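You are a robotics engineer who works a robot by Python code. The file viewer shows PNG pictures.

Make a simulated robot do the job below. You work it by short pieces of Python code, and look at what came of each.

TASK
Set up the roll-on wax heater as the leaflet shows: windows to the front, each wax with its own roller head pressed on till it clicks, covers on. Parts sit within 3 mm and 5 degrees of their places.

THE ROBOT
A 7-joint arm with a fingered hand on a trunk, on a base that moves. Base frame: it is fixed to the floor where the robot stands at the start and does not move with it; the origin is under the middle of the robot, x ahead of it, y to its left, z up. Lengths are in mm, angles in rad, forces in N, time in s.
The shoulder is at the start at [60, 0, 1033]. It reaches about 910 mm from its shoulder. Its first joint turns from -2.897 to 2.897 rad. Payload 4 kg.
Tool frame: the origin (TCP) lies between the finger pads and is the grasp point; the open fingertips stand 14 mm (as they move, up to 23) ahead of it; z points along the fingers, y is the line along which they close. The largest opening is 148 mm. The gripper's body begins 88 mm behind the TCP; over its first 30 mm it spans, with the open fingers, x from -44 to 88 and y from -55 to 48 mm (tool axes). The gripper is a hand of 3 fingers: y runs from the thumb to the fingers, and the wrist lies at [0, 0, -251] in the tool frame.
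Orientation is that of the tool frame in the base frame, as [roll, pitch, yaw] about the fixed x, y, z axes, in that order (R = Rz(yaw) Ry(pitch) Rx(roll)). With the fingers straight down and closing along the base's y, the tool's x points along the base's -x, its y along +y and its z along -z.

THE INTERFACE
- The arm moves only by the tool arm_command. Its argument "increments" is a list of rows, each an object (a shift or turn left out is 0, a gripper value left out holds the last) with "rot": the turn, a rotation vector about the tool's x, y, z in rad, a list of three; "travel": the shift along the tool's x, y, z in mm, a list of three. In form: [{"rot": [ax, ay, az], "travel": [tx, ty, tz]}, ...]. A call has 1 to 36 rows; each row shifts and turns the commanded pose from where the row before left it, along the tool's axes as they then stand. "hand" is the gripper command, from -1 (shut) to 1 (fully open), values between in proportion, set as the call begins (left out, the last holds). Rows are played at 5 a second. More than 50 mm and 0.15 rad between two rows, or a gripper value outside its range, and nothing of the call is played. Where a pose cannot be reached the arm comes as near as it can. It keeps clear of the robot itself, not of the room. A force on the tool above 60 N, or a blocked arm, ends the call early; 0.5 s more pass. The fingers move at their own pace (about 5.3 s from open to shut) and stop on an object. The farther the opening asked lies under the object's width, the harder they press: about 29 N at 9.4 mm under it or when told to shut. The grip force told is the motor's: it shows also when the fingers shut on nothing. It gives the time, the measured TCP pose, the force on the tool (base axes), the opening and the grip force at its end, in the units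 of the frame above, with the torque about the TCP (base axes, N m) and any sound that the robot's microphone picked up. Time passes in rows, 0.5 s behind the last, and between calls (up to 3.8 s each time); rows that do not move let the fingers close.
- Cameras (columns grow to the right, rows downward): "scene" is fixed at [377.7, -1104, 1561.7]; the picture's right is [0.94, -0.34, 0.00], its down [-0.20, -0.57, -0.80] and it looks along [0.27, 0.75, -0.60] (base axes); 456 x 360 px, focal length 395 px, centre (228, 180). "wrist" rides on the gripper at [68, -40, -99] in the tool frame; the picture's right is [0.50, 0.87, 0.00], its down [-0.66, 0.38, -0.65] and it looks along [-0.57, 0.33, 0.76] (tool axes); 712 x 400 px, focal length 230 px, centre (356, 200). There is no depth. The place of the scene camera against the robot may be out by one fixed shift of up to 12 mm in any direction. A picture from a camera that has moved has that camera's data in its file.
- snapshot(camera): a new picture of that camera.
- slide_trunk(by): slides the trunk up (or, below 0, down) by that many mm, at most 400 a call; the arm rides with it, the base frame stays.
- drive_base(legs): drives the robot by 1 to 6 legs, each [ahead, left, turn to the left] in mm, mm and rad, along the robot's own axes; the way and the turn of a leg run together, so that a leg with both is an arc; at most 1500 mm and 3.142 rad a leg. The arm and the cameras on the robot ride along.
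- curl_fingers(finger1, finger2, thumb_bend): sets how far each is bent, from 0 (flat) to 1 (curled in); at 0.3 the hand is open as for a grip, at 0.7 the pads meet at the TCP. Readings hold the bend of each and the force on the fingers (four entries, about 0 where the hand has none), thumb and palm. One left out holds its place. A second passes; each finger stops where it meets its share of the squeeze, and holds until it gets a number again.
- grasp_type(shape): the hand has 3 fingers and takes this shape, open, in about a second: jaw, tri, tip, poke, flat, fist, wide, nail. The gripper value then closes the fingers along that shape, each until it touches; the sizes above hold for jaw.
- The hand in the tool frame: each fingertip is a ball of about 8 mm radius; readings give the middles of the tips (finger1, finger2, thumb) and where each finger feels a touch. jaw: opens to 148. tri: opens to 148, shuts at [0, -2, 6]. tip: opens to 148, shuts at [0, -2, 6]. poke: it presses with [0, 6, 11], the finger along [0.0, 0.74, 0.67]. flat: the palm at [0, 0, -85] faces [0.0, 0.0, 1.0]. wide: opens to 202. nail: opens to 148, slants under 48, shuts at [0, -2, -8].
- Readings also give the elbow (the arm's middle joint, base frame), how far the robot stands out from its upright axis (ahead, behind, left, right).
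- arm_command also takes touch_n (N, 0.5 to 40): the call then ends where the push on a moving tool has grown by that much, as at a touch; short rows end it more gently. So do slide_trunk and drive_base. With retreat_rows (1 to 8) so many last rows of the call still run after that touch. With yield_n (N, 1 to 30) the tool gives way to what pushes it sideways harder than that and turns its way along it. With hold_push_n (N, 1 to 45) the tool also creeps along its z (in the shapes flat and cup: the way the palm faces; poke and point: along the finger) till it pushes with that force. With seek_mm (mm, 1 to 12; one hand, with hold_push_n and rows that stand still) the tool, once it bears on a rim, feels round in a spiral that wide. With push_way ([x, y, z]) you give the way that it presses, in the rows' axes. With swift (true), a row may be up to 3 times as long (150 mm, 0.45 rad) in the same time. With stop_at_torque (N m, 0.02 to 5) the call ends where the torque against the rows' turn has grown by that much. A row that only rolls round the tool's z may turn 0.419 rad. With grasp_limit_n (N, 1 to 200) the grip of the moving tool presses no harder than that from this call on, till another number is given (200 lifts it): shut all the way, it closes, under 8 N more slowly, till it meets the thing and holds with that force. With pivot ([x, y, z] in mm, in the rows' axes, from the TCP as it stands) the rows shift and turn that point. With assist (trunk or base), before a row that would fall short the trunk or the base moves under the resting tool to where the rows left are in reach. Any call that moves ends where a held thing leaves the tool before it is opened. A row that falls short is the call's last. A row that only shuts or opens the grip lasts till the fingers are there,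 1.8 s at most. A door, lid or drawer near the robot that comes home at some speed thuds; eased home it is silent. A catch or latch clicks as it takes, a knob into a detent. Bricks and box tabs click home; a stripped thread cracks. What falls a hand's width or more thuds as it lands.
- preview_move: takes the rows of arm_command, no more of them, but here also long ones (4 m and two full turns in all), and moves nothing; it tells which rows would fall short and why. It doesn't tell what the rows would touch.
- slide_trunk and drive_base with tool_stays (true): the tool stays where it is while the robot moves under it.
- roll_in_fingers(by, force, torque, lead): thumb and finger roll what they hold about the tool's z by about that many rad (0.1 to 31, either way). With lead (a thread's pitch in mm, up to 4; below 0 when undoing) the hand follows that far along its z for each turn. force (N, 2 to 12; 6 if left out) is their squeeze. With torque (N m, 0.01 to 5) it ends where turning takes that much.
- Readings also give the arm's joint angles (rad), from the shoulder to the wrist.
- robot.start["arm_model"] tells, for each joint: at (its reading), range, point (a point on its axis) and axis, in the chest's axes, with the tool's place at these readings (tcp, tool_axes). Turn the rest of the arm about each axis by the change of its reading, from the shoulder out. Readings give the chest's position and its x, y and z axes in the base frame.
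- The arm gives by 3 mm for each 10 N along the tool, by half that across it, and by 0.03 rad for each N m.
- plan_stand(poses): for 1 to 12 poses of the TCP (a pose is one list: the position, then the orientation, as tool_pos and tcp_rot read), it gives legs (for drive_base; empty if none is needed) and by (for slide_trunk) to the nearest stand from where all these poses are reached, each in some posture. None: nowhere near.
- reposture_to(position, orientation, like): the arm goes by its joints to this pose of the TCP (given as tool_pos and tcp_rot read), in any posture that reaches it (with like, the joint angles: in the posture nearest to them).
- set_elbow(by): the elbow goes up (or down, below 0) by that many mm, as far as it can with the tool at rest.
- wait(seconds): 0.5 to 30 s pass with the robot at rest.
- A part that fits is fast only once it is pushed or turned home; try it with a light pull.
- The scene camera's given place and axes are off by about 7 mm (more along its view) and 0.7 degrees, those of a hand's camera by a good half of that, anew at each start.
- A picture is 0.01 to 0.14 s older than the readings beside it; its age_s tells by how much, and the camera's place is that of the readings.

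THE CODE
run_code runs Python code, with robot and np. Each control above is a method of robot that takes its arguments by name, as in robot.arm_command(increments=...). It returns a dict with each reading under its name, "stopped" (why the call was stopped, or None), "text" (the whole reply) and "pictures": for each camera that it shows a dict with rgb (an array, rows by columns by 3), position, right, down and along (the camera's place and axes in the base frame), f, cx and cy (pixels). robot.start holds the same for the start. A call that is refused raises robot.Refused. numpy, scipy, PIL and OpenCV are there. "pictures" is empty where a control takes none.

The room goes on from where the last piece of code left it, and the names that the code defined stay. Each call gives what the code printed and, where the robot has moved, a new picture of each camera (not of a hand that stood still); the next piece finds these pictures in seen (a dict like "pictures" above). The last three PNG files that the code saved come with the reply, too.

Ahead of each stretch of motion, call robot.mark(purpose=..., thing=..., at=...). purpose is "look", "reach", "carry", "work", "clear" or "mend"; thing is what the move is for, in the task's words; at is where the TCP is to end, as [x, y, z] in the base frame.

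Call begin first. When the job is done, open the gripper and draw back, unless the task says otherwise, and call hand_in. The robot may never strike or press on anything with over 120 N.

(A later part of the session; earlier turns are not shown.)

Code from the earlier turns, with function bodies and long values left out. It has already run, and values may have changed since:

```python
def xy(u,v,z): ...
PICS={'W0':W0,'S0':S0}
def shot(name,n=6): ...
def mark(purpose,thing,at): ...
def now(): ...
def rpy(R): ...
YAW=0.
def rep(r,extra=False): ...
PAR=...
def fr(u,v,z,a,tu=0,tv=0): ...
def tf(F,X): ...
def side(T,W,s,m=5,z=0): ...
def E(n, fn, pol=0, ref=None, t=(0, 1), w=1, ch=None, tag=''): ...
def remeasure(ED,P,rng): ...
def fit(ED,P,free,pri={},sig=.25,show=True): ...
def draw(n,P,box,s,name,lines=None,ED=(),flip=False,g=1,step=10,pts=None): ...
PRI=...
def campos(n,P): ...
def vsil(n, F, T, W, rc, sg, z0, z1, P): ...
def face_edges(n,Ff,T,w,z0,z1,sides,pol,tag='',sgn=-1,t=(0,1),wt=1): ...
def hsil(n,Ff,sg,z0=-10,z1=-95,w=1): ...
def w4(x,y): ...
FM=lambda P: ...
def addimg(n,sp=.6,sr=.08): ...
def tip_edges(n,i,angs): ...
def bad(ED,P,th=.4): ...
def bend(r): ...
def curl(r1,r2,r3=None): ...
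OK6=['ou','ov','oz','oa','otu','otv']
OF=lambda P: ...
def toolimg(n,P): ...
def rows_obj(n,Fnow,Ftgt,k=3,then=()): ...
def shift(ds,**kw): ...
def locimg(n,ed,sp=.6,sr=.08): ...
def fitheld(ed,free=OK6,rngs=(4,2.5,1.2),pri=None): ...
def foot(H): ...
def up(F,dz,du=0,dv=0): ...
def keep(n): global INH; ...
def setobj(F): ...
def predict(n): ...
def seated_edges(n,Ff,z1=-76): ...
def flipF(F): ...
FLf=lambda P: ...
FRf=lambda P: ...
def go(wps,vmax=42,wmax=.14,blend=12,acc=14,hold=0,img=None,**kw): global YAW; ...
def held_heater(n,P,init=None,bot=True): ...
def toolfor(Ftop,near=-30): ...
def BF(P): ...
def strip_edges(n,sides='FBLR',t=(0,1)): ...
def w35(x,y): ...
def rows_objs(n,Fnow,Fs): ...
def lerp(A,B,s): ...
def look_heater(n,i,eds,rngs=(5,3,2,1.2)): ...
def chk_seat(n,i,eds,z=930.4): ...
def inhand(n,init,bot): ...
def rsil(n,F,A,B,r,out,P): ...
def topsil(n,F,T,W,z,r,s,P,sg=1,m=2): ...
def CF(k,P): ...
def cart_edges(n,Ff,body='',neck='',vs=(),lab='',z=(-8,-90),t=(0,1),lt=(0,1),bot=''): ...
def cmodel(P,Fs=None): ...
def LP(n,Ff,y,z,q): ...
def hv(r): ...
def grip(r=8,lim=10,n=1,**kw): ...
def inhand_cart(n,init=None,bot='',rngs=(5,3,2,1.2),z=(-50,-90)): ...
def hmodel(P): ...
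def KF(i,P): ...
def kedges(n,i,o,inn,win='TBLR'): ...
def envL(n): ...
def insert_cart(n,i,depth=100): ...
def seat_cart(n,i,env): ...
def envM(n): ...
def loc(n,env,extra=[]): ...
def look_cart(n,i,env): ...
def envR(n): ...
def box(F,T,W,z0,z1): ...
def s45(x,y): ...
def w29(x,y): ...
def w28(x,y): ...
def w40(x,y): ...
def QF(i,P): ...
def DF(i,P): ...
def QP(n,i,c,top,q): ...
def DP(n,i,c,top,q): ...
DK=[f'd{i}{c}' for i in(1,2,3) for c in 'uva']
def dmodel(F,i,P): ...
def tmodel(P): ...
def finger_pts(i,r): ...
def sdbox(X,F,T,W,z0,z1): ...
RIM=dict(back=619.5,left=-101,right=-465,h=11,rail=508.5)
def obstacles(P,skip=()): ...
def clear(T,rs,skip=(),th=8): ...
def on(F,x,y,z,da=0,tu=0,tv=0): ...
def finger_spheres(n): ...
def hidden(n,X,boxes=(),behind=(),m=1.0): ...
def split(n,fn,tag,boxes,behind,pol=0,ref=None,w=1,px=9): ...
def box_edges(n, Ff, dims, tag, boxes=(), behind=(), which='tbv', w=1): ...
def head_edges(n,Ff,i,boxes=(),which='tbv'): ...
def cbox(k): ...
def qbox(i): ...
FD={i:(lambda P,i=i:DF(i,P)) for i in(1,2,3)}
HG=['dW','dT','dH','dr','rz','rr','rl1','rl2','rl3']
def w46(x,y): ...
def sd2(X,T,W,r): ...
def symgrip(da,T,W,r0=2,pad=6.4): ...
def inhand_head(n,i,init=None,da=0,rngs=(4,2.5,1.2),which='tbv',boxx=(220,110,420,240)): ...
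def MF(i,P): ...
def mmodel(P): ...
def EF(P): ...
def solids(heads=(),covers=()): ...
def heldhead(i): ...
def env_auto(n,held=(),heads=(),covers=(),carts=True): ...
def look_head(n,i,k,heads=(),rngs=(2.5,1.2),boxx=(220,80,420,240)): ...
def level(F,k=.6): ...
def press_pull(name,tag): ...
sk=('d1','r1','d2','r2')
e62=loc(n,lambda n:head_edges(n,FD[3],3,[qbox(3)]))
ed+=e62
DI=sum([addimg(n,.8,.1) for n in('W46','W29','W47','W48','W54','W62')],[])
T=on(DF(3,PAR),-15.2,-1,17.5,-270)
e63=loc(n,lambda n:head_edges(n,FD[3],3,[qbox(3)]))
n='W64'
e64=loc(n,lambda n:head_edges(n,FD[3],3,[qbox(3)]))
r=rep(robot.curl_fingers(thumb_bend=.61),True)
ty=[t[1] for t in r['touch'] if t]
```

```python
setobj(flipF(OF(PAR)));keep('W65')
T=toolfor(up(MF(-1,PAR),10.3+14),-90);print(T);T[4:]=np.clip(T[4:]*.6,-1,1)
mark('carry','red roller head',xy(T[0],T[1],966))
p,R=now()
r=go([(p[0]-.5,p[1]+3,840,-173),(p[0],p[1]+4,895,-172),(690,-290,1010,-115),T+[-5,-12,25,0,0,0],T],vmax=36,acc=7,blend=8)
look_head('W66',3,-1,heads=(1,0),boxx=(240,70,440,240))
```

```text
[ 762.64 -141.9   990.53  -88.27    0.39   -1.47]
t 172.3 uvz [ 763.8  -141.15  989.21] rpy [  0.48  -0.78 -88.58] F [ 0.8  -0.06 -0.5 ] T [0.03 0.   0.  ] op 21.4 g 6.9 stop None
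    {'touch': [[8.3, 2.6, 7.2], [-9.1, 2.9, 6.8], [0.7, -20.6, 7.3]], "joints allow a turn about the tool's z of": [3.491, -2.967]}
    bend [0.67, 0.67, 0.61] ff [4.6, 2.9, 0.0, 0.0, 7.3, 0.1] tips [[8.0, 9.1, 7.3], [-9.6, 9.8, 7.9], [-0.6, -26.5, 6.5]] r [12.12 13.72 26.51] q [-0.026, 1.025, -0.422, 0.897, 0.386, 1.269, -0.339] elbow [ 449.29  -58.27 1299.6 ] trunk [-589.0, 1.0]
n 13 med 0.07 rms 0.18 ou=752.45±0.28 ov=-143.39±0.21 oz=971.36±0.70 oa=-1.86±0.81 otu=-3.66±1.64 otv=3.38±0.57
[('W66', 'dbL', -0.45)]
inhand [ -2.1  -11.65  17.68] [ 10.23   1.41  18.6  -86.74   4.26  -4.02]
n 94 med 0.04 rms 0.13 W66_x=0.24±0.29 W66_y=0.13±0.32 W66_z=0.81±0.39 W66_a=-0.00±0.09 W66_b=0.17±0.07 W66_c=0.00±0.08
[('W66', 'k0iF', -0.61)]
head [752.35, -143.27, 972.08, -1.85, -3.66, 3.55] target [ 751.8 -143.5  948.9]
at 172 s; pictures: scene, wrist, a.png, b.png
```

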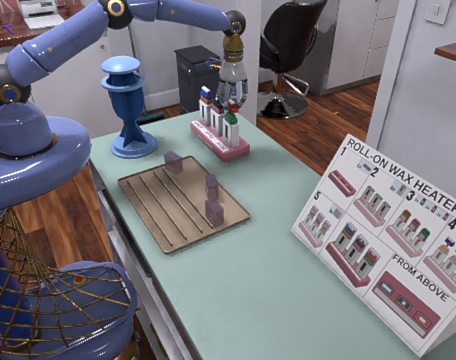

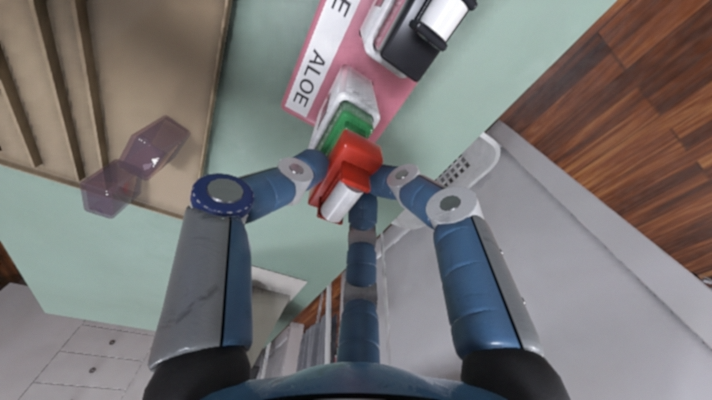

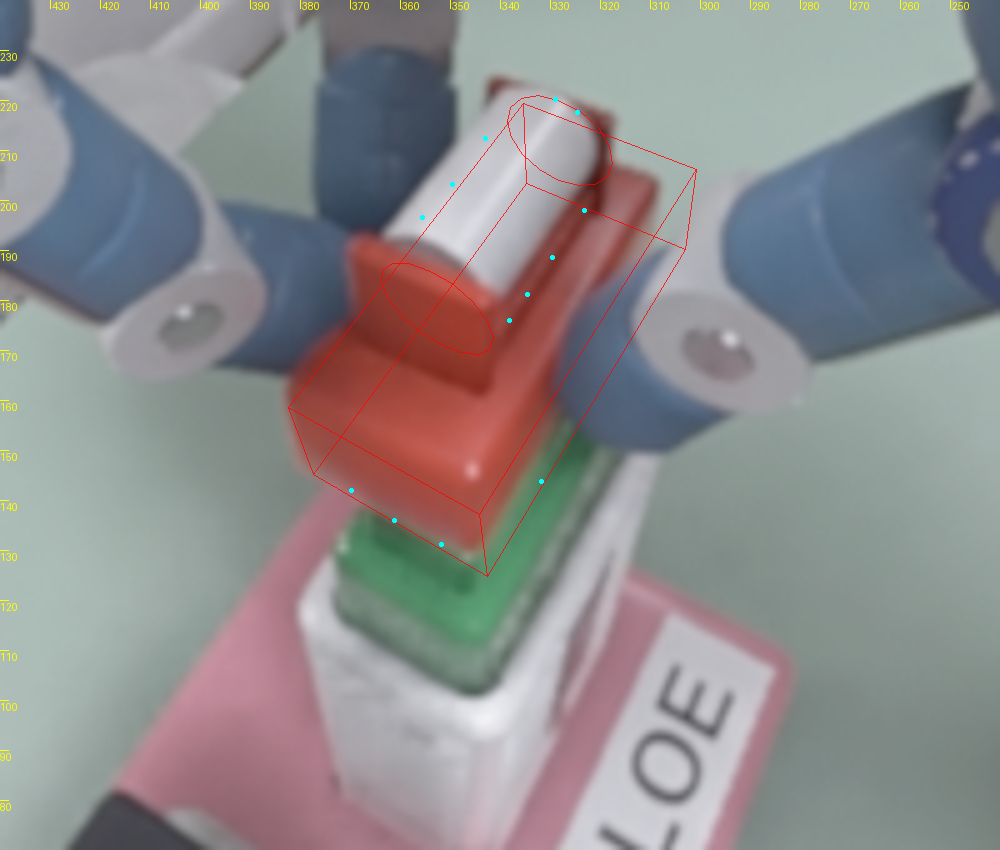

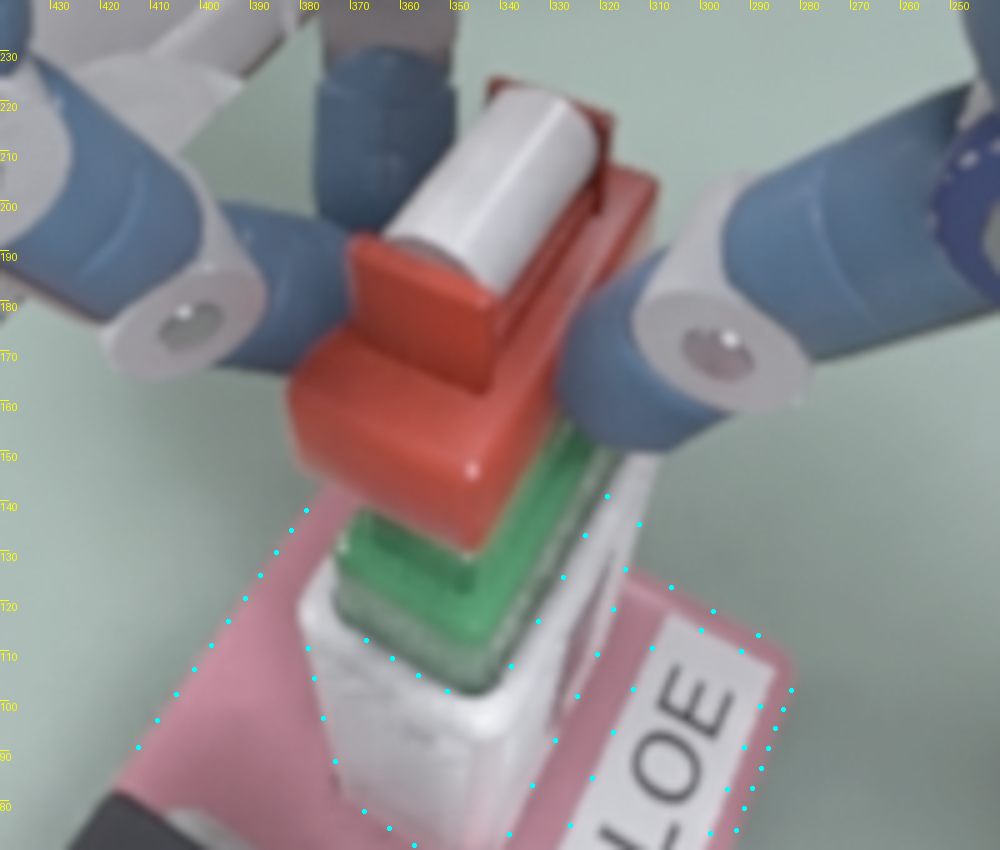

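```python
def red_edges(n):
    ed=[e for e in head_edges(n,OF,3) if e['tag'][0]!='d']
    T,W,H,r_=PAR['dT'],PAR['dW'],PAR['dH'],PAR['dr']
    ed+=[E(n,lambda P:topsil(n,OF(P),T,W,0,r_,'L',P,-1),tag='bL'),E(n,lambda P:topsil(n,OF(P),T,W,0,r_,'F',P,-1),t=(.62,1),tag='bF'),E(n,lambda P:topsil(n,OF(P),T,W,H,r_,'R',P,1,m=.5),t=(0,.15),tag='tR')]
    for a,b,z0 in[(1,1,2.5),(-1,-1,5)]:
        x,y=a*(T/2-2.2),b*(W/2-2.2);ed.append(E(n,lambda P,a=a,b=b,x=x,y=y,z0=z0:rsil(n,OF(P),[x,y,z0],[x,y,H-2.5],2.2,[a,b,0],P),tag=f'v{a}'))
    return ed
def look_red(n,init=None):
    if n not in PICS: shot(n)
    addimg(n,1,.12);p,R=toolimg(n,PAR)
    if init is not None:
        X=p+R@np.array(init);PAR.update(ou=X[0],ov=X[1],oz=X[2],oa=rpy(R)[2]+90,otu=0,otv=0)
    else: predict(n)
    pri={k:(PAR[k],s) for k,s in zip(OK6,[3,3,2,4,3,3])}
    eh=red_edges(n);fitheld(eh,rngs=(3.5,2,1.2),pri=pri);keep(n);print('inhand',INH[0],toolfor(fr(0,0,0,0),YAW))
    draw(n,PAR,(280,90,420,240),6,'a.png',dmodel(OF(PAR),3,PAR),eh,flip=True)
    loc(n,lambda n:env_auto(n,heldhead(3),(1,0)));predict(n)
    print('head',[round(PAR[k],2) for k in OK6],'target',MF(-1,PAR)[0])
look_red('W66',[-1.4,-9,17.5])
draw('W66',PAR,(300,90,400,170),10,'b.png',mmodel(PAR)[:12],flip=True)
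```

```text
n 19 med 0.07 rms 0.11 ou=754.79±0.12 ov=-142.01±0.21 oz=971.28±0.26 oa=1.00±0.31 otu=2.98±0.55 otv=3.49±0.38
[]
inhand [-0.9  -9.19 18.51] [  7.85   1.82  19.05 -89.55  -2.57  -4.05]
n 94 med 0.04 rms 0.13 W66_x=0.24±0.29 W66_y=0.13±0.32 W66_z=0.81±0.39 W66_a=-0.00±0.09 W66_b=0.17±0.07 W66_c=0.00±0.08
[('W66', 'k0iF', -0.61)]
head [754.79, -142.01, 971.28, 1.0, 2.98, 3.49] target [ 751.8 -143.5  948.9]
at 172 s; pictures: a.png, b.png
```

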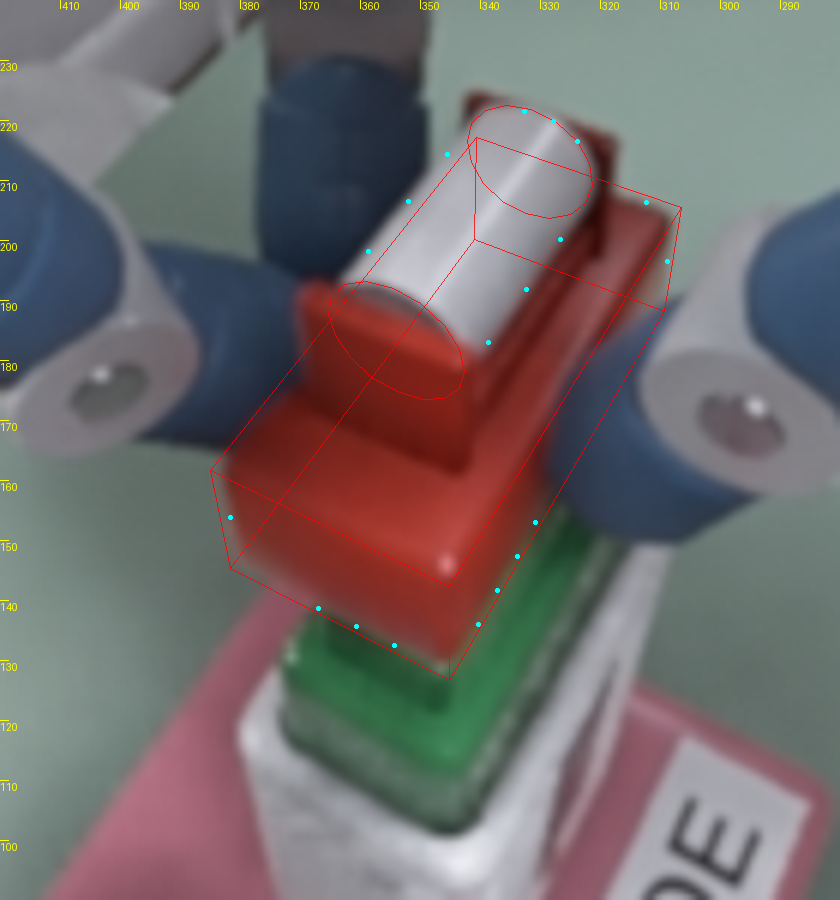

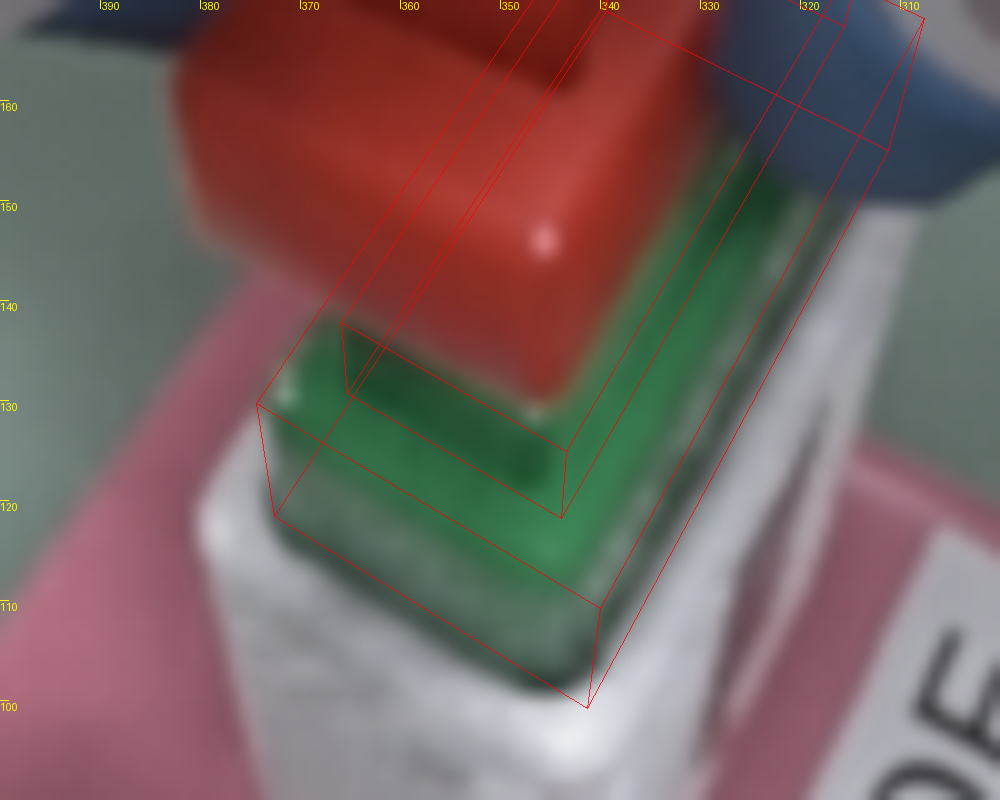

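```python
sav={k:PAR[k] for k in OK6}
for n in('W63','W64'):
    setobj(flipF(DF(3,PAR)));print([round(PAR[k],2) for k in OK6]);pri={k:(PAR[k],s) for k,s in zip(OK6,[3,3,2,4,3,3])}
    fitheld(red_edges(n),rngs=(2,1.2),pri=pri)
PAR.update(sav)
Fm=lambda P:MF(-1,P)
em=[E('W66',lambda P:tf(Fm(P),side(P['nT'],P['nW'],'L',3)),1,lambda P:tf(Fm(P),[0,30,0]),tag='junc')]
em+=[E('W66',lambda P:rsil('W66',Fm(P),[9,21.5,-17],[9,21.5,-4],3,[1,1,0],P),tag='vb')]
em+=[E('W66',lambda P:rsil('W66',Fm(P),[6.4,19.4,1],[6.4,19.4,8],1.5,[1,1,0],P),tag='vn')]
em+=cart_edges('W45',Fm,neck='BL')+cart_edges('W45',Fm,vs=(1,-1),z=(-3,-8))
pri={'m-1u':(751.9,1),'m-1v':(-143.4,1),'m-1a':(0,1)}
for rng in(2.5,1.2): remeasure(em,PAR,rng);fit(em[:3],PAR,list(pri),pri,show=rng<2)
bad(em,PAR,0)
```

```text
[594.66, -431.78, 805.09, -83.19, 0.0, 0.0]
n 20 med 0.06 rms 0.2 ou=594.53±0.20 ov=-431.66±0.12 oz=805.26±0.34 oa=-83.44±0.30 otu=0.25±0.38 otv=1.02±0.55
[('W63', 'v1', -0.84)]
[594.66, -431.78, 805.09, -83.19, 0.0, 0.0]
n 20 med 0.06 rms 0.25 ou=594.56±0.20 ov=-431.72±0.11 oz=804.86±0.27 oa=-83.38±0.28 otu=0.47±0.35 otv=-0.16±0.52
[('W64', 'v1', -1.07)]
n 4 med 0.08 rms 0.52 m-1u=752.79±0.31 m-1v=-143.65±0.11 m-1a=-0.17±0.91
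[('W66', 'junc', 0.03), ('W66', 'vb', -1.14), ('W66', 'vn', 0.12), ('W45', 'neckB', 0.05), ('W45', 'neckL', -0.76), ('W45', 'vs1', -0.36), ('W45', 'vs-1', 0.3)]
at 172 s; pictures: none, as the robot has not moved
```

```python
print(now()[0], rpy(now()[1]))
```

```text
[ 763.8  -141.15  989.21] [  0.48  -0.78 -88.58]
at 172 s; pictures: none, as the robot has not moved
```

```python
from PIL import Image
predict('W66')
print([round(PAR[k],2) for k in OK6], MF(-1,PAR)[0],PAR['m-1a'] if 'm-1a' in PAR else None)
draw('W66',PAR,(250,60,450,280),4,'a.png',dmodel(OF(PAR),3,PAR)+mmodel(MF(-1,PAR),PAR) if False else dmodel(OF(PAR),3,PAR),(),flip=True)
Image.fromarray(PICS['W66']['rgb']).rotate(180).resize((1424,800)).save('b.png')
Image.fromarray(PICS['sW66']['rgb']).resize((1368,1080),Image.LANCZOS).save('c.png')
```

```text
[754.79, -142.01, 971.28, 1.0, 2.98, 3.49] [ 752.79 -143.65  948.9 ] -0.17047768644252104
at 172 s; pictures: a.png, b.png, c.png
```

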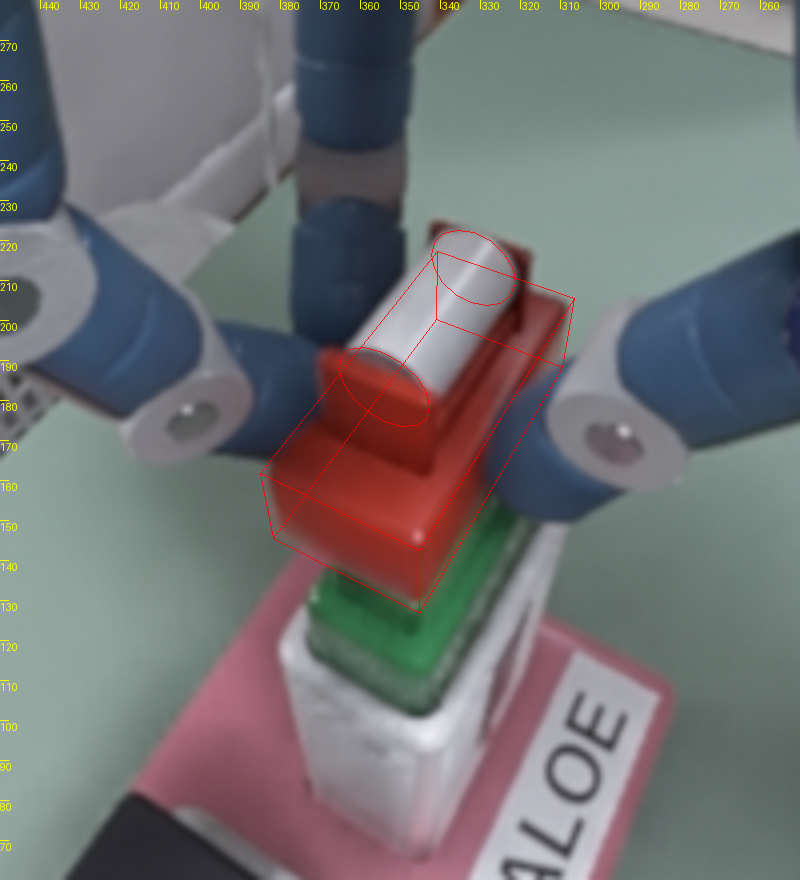

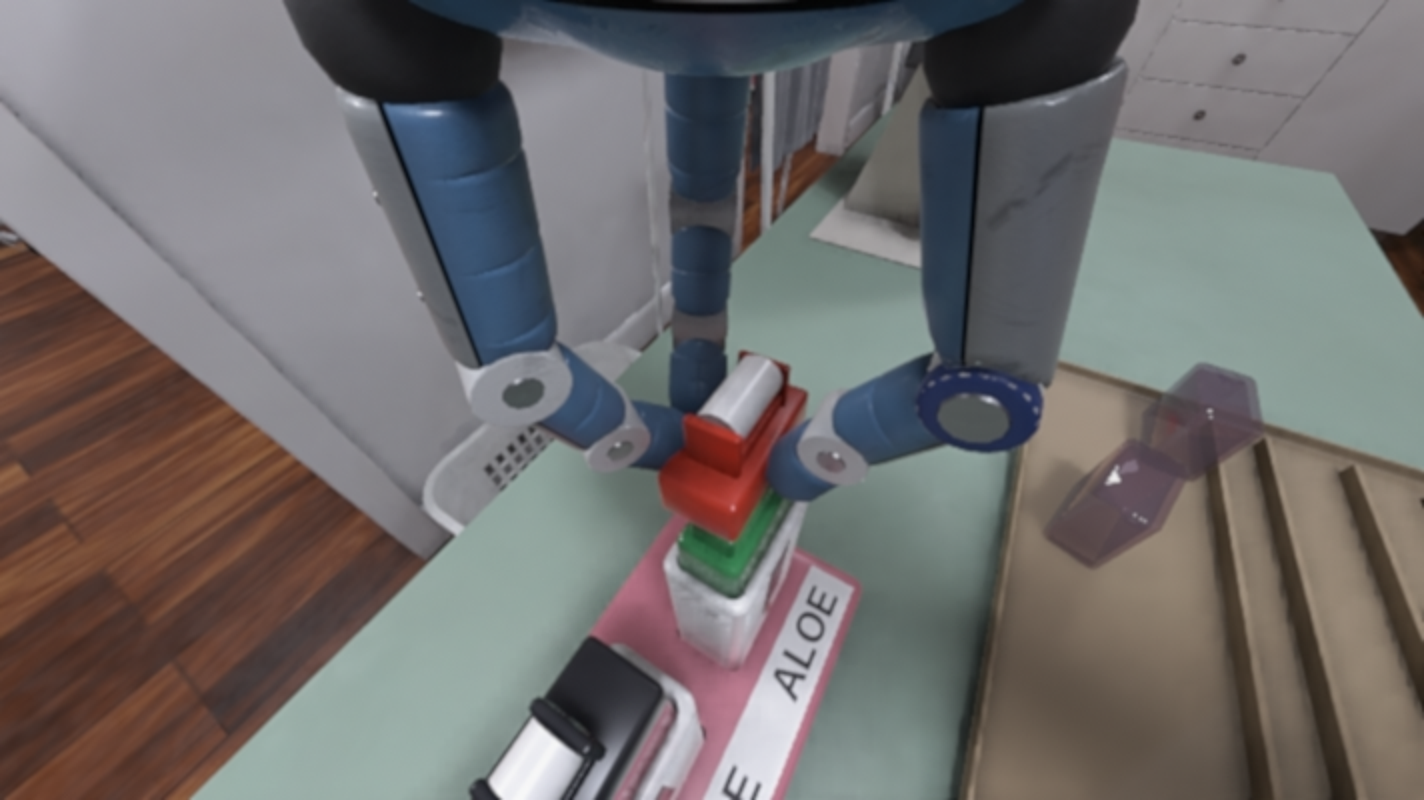

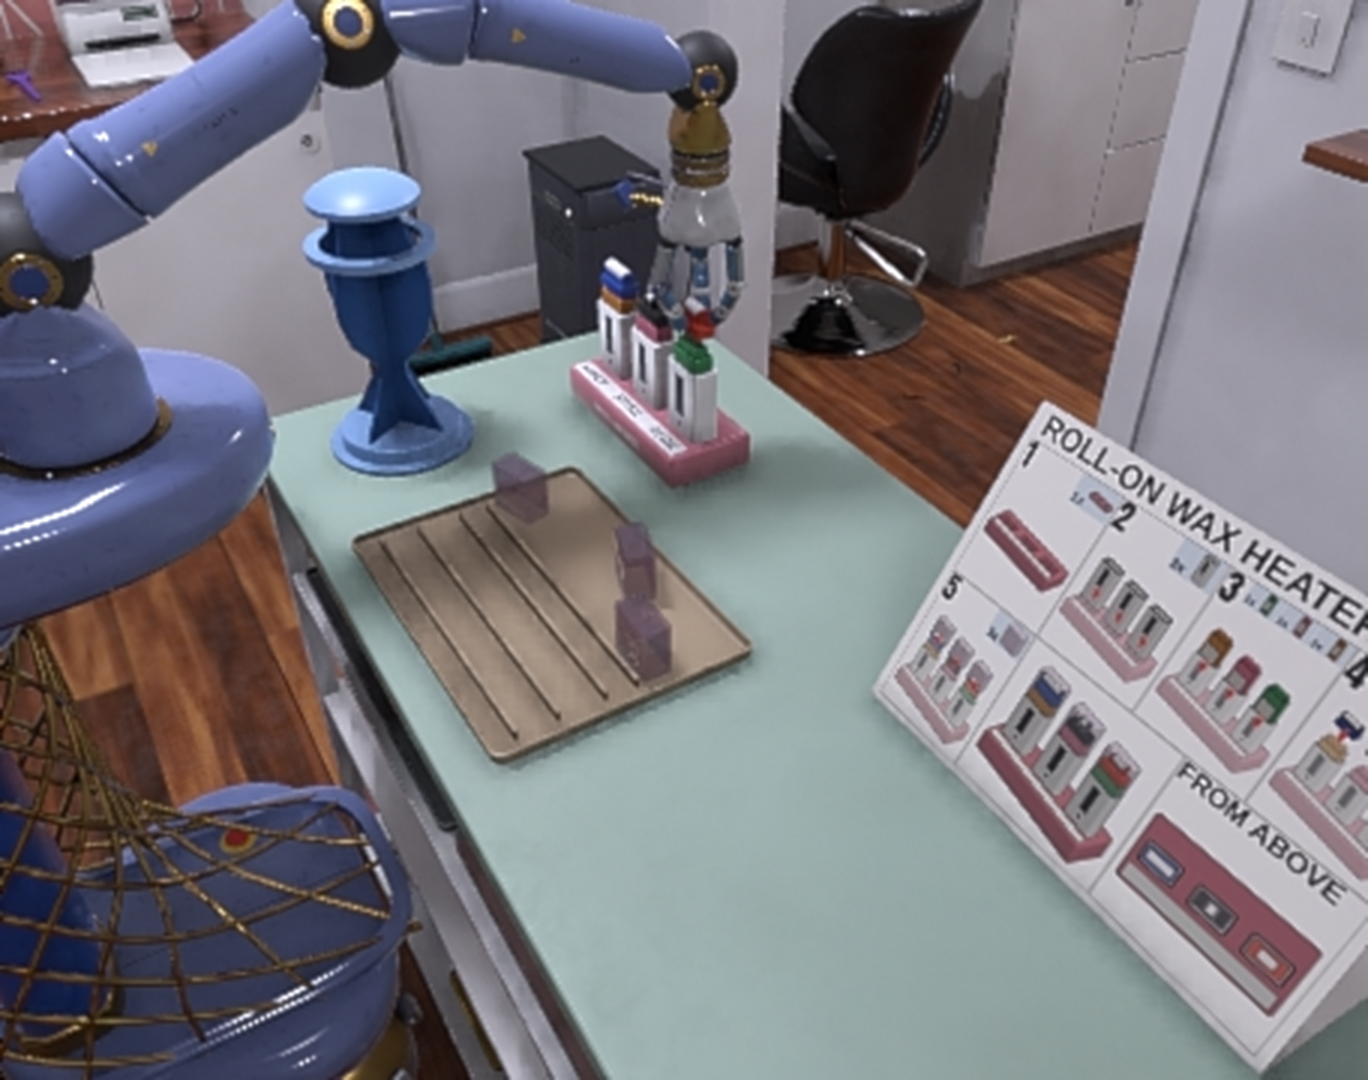

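```python
PAR['m-1u']=752.5;PAR['m-1v']=-143.6
predict('W66');F0=level(OF(PAR),.8);F1=up(MF(-1,PAR),13)
print(PAR['nH'],toolfor(F1,YAW))
mark('carry','red roller head',xy(*toolfor(MF(-1,PAR),YAW)[:3]))
rep(robot.arm_command(increments=rows_objs('W66',F0,[lerp(F0,F1,s) for s in(.3,.65,.9)]+[F1])),True)
look_red('W67')
```

```text
10.274169356023771 [ 760.35 -141.8   980.95  -89.72   -2.59   -4.04]
t 173.4 uvz [ 760.71 -143.    979.48] rpy [ -2.21  -3.44 -89.58] F [-0.22 -0.57  0.1 ] T [-0.01  0.02  0.02] op 21.4 g 6.8 stop None
    {'touch': [[9.2, 2.5, 6.1], [-8.8, 3.5, 6.5], [-0.1, -21.7, 6.5]], "joints allow a turn about the tool's z of": [3.491, -2.967]}
    bend [0.67, 0.67, 0.61] ff [4.5, 2.8, 0.0, 0.0, 7.2, 0.0] tips [[8.0, 9.1, 7.3], [-9.6, 9.8, 7.9], [-0.6, -26.5, 6.5]] r [12.12 13.72 26.51] q [-0.072, 0.977, -0.443, 1.031, 0.372, 1.14, -0.33] elbow [ 442.6   -47.34 1313.9 ] trunk [-589.0, 1.0]
n 20 med 0.06 rms 0.11 ou=752.53±0.13 ov=-144.58±0.21 oz=960.53±0.26 oa=-0.00±0.32 otu=0.45±0.56 otv=0.84±0.38
[]
inhand [-0.79 -9.31 18.47] [  7.9    1.73  19.06 -89.58  -2.66  -4.28]
n 100 med 0.06 rms 0.18 W67_x=0.62±0.26 W67_y=-0.11±0.29 W67_z=1.54±0.34 W67_a=0.08±0.08 W67_b=0.22±0.07 W67_c=0.03±0.07
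[('W67', 'c-1vBL', -1.28)]
head [752.76, -144.51, 961.82, 0.03, 0.54, 1.06] target [ 752.5 -143.6  948.9]
at 173 s; pictures: scene, wrist, a.png
```

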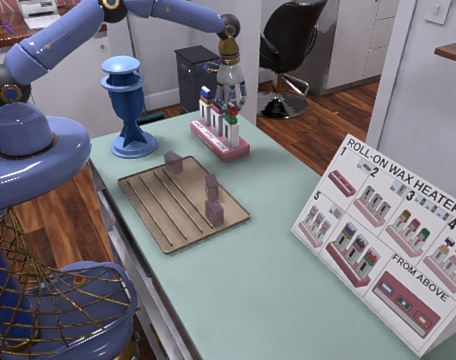

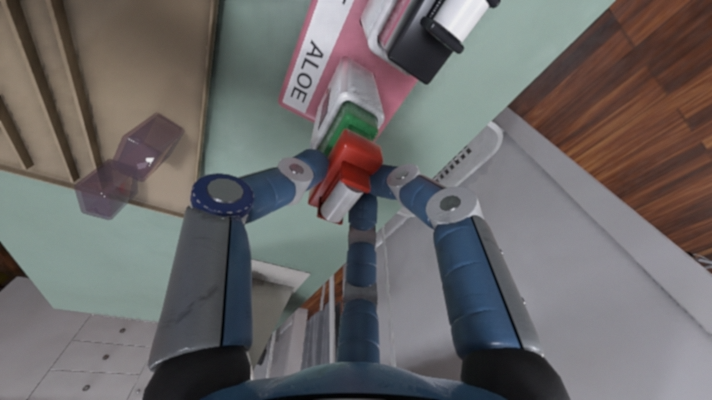

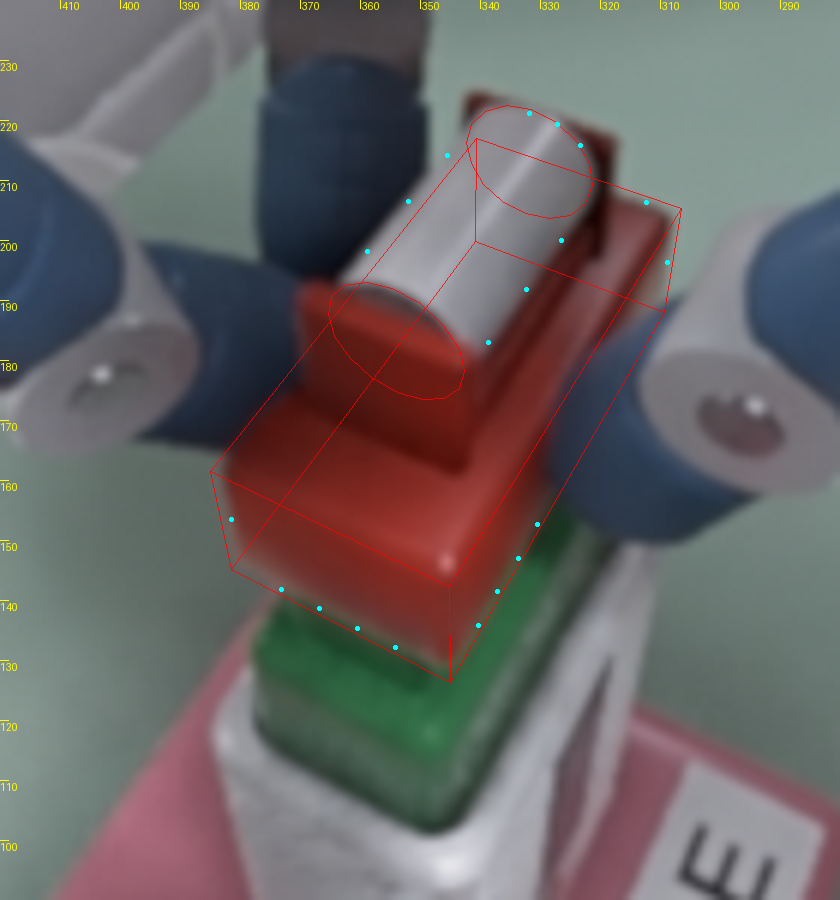

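```python
r=shift([(-.25,.7,-1)]+[(0,0,-1.5)]*9,touch_n=4);print(r['text'][-400:])
look_red('W68')
```

```text
t 175.8 uvz [ 758.81 -142.06  968.79] rpy [ -2.21  -3.45 -89.54] F [ 0.59 -0.12  3.1 ] T [-0.01 -0.02  0.04] op 21.4 g 7.7 stop None
    {'touch': [[9.5, 3.8, 7.1], [-9.4, 3.7, 6.5], [0.0, -19.6, 7.4]], "joints allow a turn about the tool's z of": [3.665, -3.142], 'heard': 'snap'}
    bend [0.67, 0.67, 0.61] ff [4.8, 3.1, 0.0, 0.1, 7.5, 0.0] tips [[7.3, 10.0, 6.5], [-9.6, 9.8, 7.9], [-0.6, -26.5, 6.5]] r [12.38 13.72 26.51] q [-0.075, 0.986, -0.436, 1.054, 0.374, 1.107, -0.332] elbow [ 445.8   -44.11 1310.6 ] trunk [-589.0, 1.0]
 0.986, -0.436, 1.054, 0.374, 1.107, -0.332]
elbow: [445.8, 44.1, 1310.6]
joints allow a turn about the tool's z of: [3.665, -3.142]
trunk travel left (down, up): [-589.0, 1.0]
robot x, y, heading: [95.0, -34.7, 0.198]
stands out: [716.0, 353.0, 326.0, 286.0]
chest position: [94.7, -36.8, 1153.8]
chest axes: [[0.9797, 0.2005, 0.0001], [-0.2005, 0.9797, -0.0001], [-0.0001, 0.0001, 1.0]]
heard: snap
n 20 med 0.07 rms 0.11 ou=751.05±0.13 ov=-143.97±0.21 oz=950.48±0.26 oa=-0.39±0.32 otu=-0.55±0.56 otv=0.61±0.37
[]
inhand [-1.14 -8.86 17.87] [  7.55   1.79  18.41 -89.18  -1.64  -4.07]
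n 105 med 0.05 rms 0.14 W68_x=1.22±0.21 W68_y=0.29±0.28 W68_z=0.22±0.32 W68_a=0.10±0.09 W68_b=0.23±0.06 W68_c=0.06±0.07
[]
head [751.91, -143.44, 950.42, -0.32, -0.45, 0.83] target [ 752.5 -143.6  948.9]
at 176 s; pictures: scene, wrist, a.png
```

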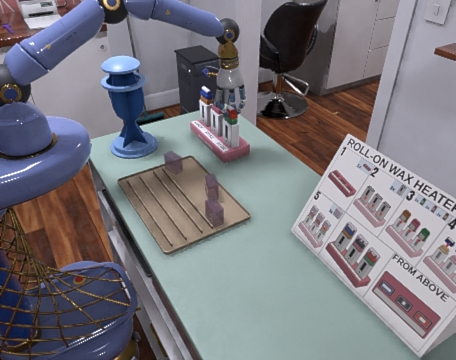

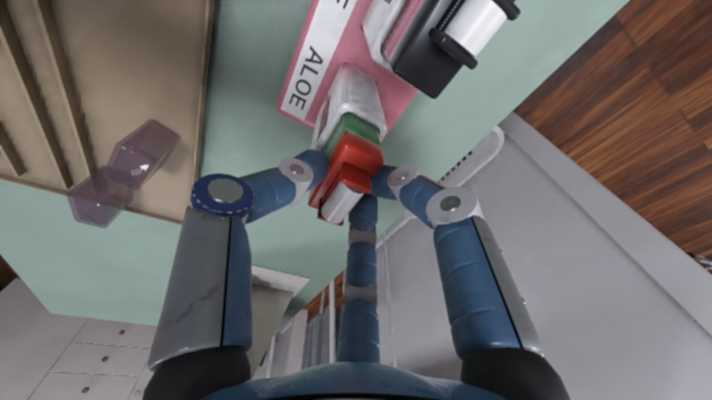

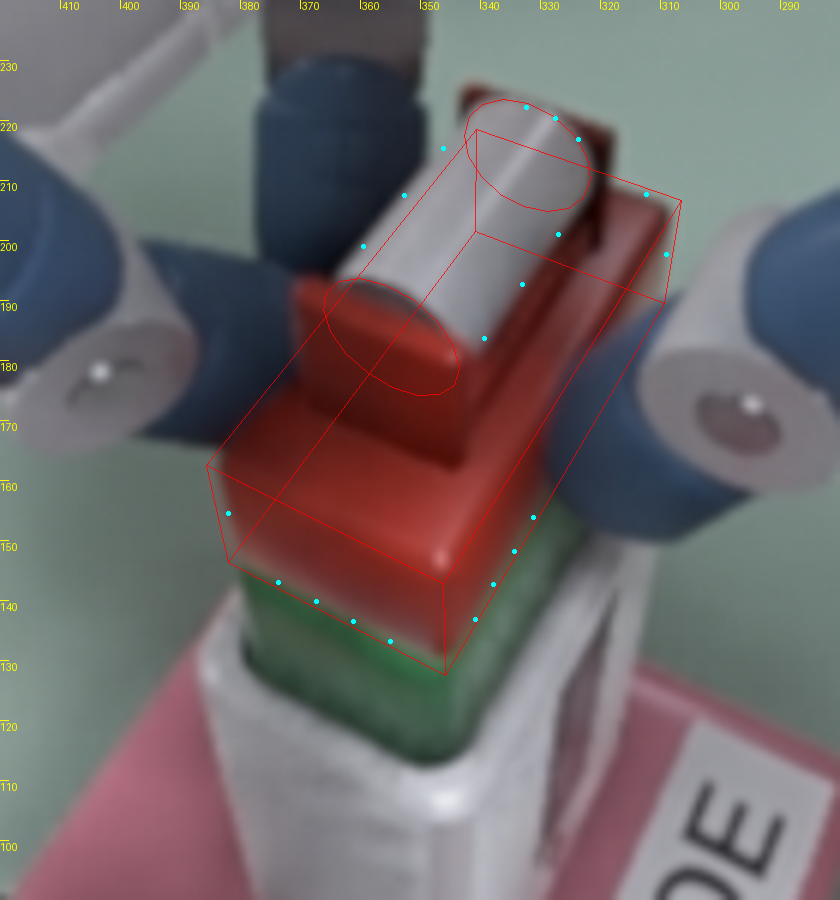

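```python
z=press_pull('red roller head','W69');look_red('W69')
```

```text
t 176.8 uvz [ 759.75 -142.33  967.19] rpy [ -2.25  -3.5  -89.46] F [0.76 0.76 8.8 ] T [-0.01  0.08  0.  ] op 21.1 g 9.2 stop None
    {'touch': [[8.9, 4.1, 6.6], [-8.1, 4.0, 6.8], [0.5, -19.9, 6.6]], "joints allow a turn about the tool's z of": [3.665, -3.142]}
    bend [0.67, 0.67, 0.61] ff [5.3, 3.6, 0.0, 0.0, 8.6, 0.1] tips [[7.3, 10.0, 6.5], [-9.6, 9.8, 7.9], [0.1, -25.1, 6.8]] r [12.38 13.72 25.1 ] q [-0.075, 0.991, -0.436, 1.052, 0.374, 1.103, -0.332] elbow [ 443.9   -44.95 1309.5 ] trunk [-589.0, 1.0]
t 177.9 uvz [ 759.97 -141.29  968.16] rpy [ -2.12  -3.42 -89.48] F [-0.49  0.1   0.4 ] T [-0.01  0.01 -0.01] op 21.5 g 7.6 stop None
    {'mean force': [0.1, 0.19, 0.84], 'touch': [[9.2, 4.3, 6.7], [-9.6, 4.7, 7.4], [0.0, -20.1, 6.2]], "joints allow a turn about the tool's z of": [3.665, -3.142]}
    bend [0.67, 0.67, 0.61] ff [4.6, 3.0, 0.0, 0.0, 7.5, 0.0] tips [[7.3, 10.0, 6.5], [-9.6, 9.8, 7.9], [0.0, -26.3, 7.5]] r [12.38 13.72 26.3 ] q [-0.073, 0.988, -0.435, 1.052, 0.374, 1.108, -0.33] elbow [ 444.84  -47.89 1308.8 ] trunk [-589.0, 1.0]
n 20 med 0.06 rms 0.11 ou=752.45±0.13 ov=-143.10±0.21 oz=949.70±0.26 oa=-0.14±0.31 otu=-0.48±0.56 otv=0.27±0.37
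[]
inhand [-1.06 -8.62 18.03] [  7.43   1.68  18.5  -89.36  -1.64  -3.69]
n 103 med 0.06 rms 0.13 W69_x=0.60±0.22 W69_y=0.01±0.28 W69_z=0.20±0.32 W69_a=0.04±0.09 W69_b=0.25±0.06 W69_c=-0.01±0.07
[]
head [752.54, -143.02, 949.68, -0.14, -0.43, 0.53] target [ 752.5 -143.6  948.9]
at 178 s; pictures: scene, wrist, a.png
```

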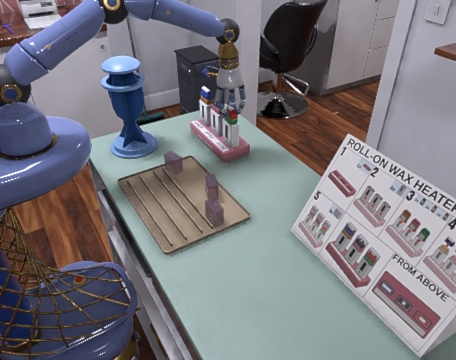

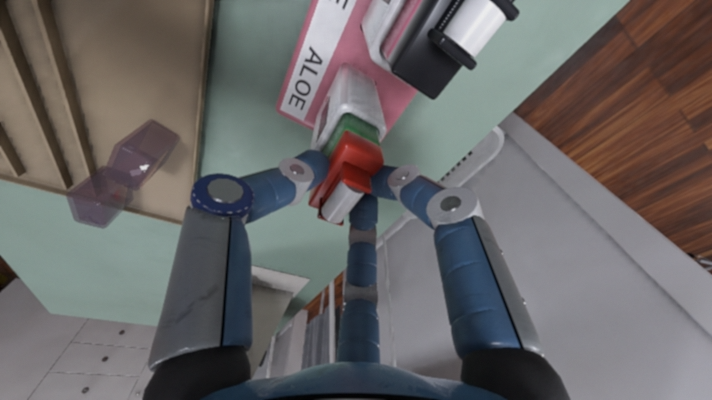

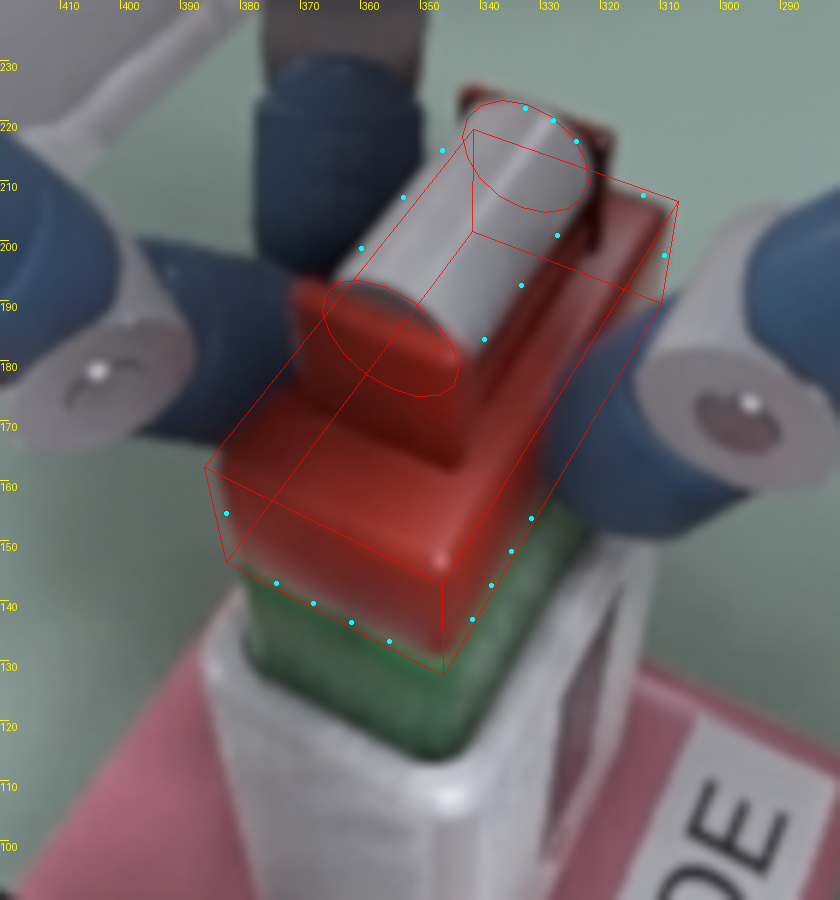

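```python
r=shift([(0,0,1.6)]*2+[(0,0,0)]*3);look_red('W70')
A=PICS['W69']['rgb'].astype(float);B=PICS['W70']['rgb'].astype(float)
Image.fromarray(np.hstack([A[60:230,290:420][::-1,::-1],B[60:230,290:420][::-1,::-1]]).astype(np.uint8)).resize((1300,850),Image.LANCZOS).save('b.png')
```

```text
t 179.0 uvz [ 759.33 -143.34  970.07] rpy [ -2.11  -3.45 -89.55] F [-0.24  0.35 -1.3 ] T [-0.02 -0.04  0.03] op 21.6 g 7.1 stop None
    {'mean force': [-0.27, -0.05, -1.55], 'touch': [[8.4, 3.5, 6.8], [-9.0, 3.4, 6.6], [-0.1, -20.1, 6.9]], "joints allow a turn about the tool's z of": [3.665, -3.142]}
    bend [0.67, 0.67, 0.61] ff [4.4, 2.9, 0.0, 0.0, 7.1, 0.1] tips [[9.6, 10.3, 6.5], [-9.6, 9.8, 7.9], [0.0, -26.3, 7.5]] r [14.08 13.72 26.3 ] q [-0.073, 0.984, -0.436, 1.051, 0.372, 1.112, -0.33] elbow [ 446.74  -46.54 1312.6 ] trunk [-589.0, 1.0]
n 20 med 0.05 rms 0.1 ou=751.76±0.13 ov=-145.01±0.21 oz=951.26±0.26 oa=-0.31±0.32 otu=-0.12±0.56 otv=0.55±0.37
[]
inhand [-0.92 -8.7  18.37] [  7.39   1.68  18.88 -89.25  -1.97  -4.01]
n 102 med 0.05 rms 0.13 W70_x=1.35±0.23 W70_y=1.36±0.28 W70_z=0.80±0.33 W70_a=0.03±0.08 W70_b=0.32±0.06 W70_c=0.02±0.07
[]
head [752.51, -143.57, 951.81, -0.29, -0.09, 0.87] target [ 752.5 -143.6  948.9]
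at 179 s; pictures: scene, wrist, a.png, b.png
```

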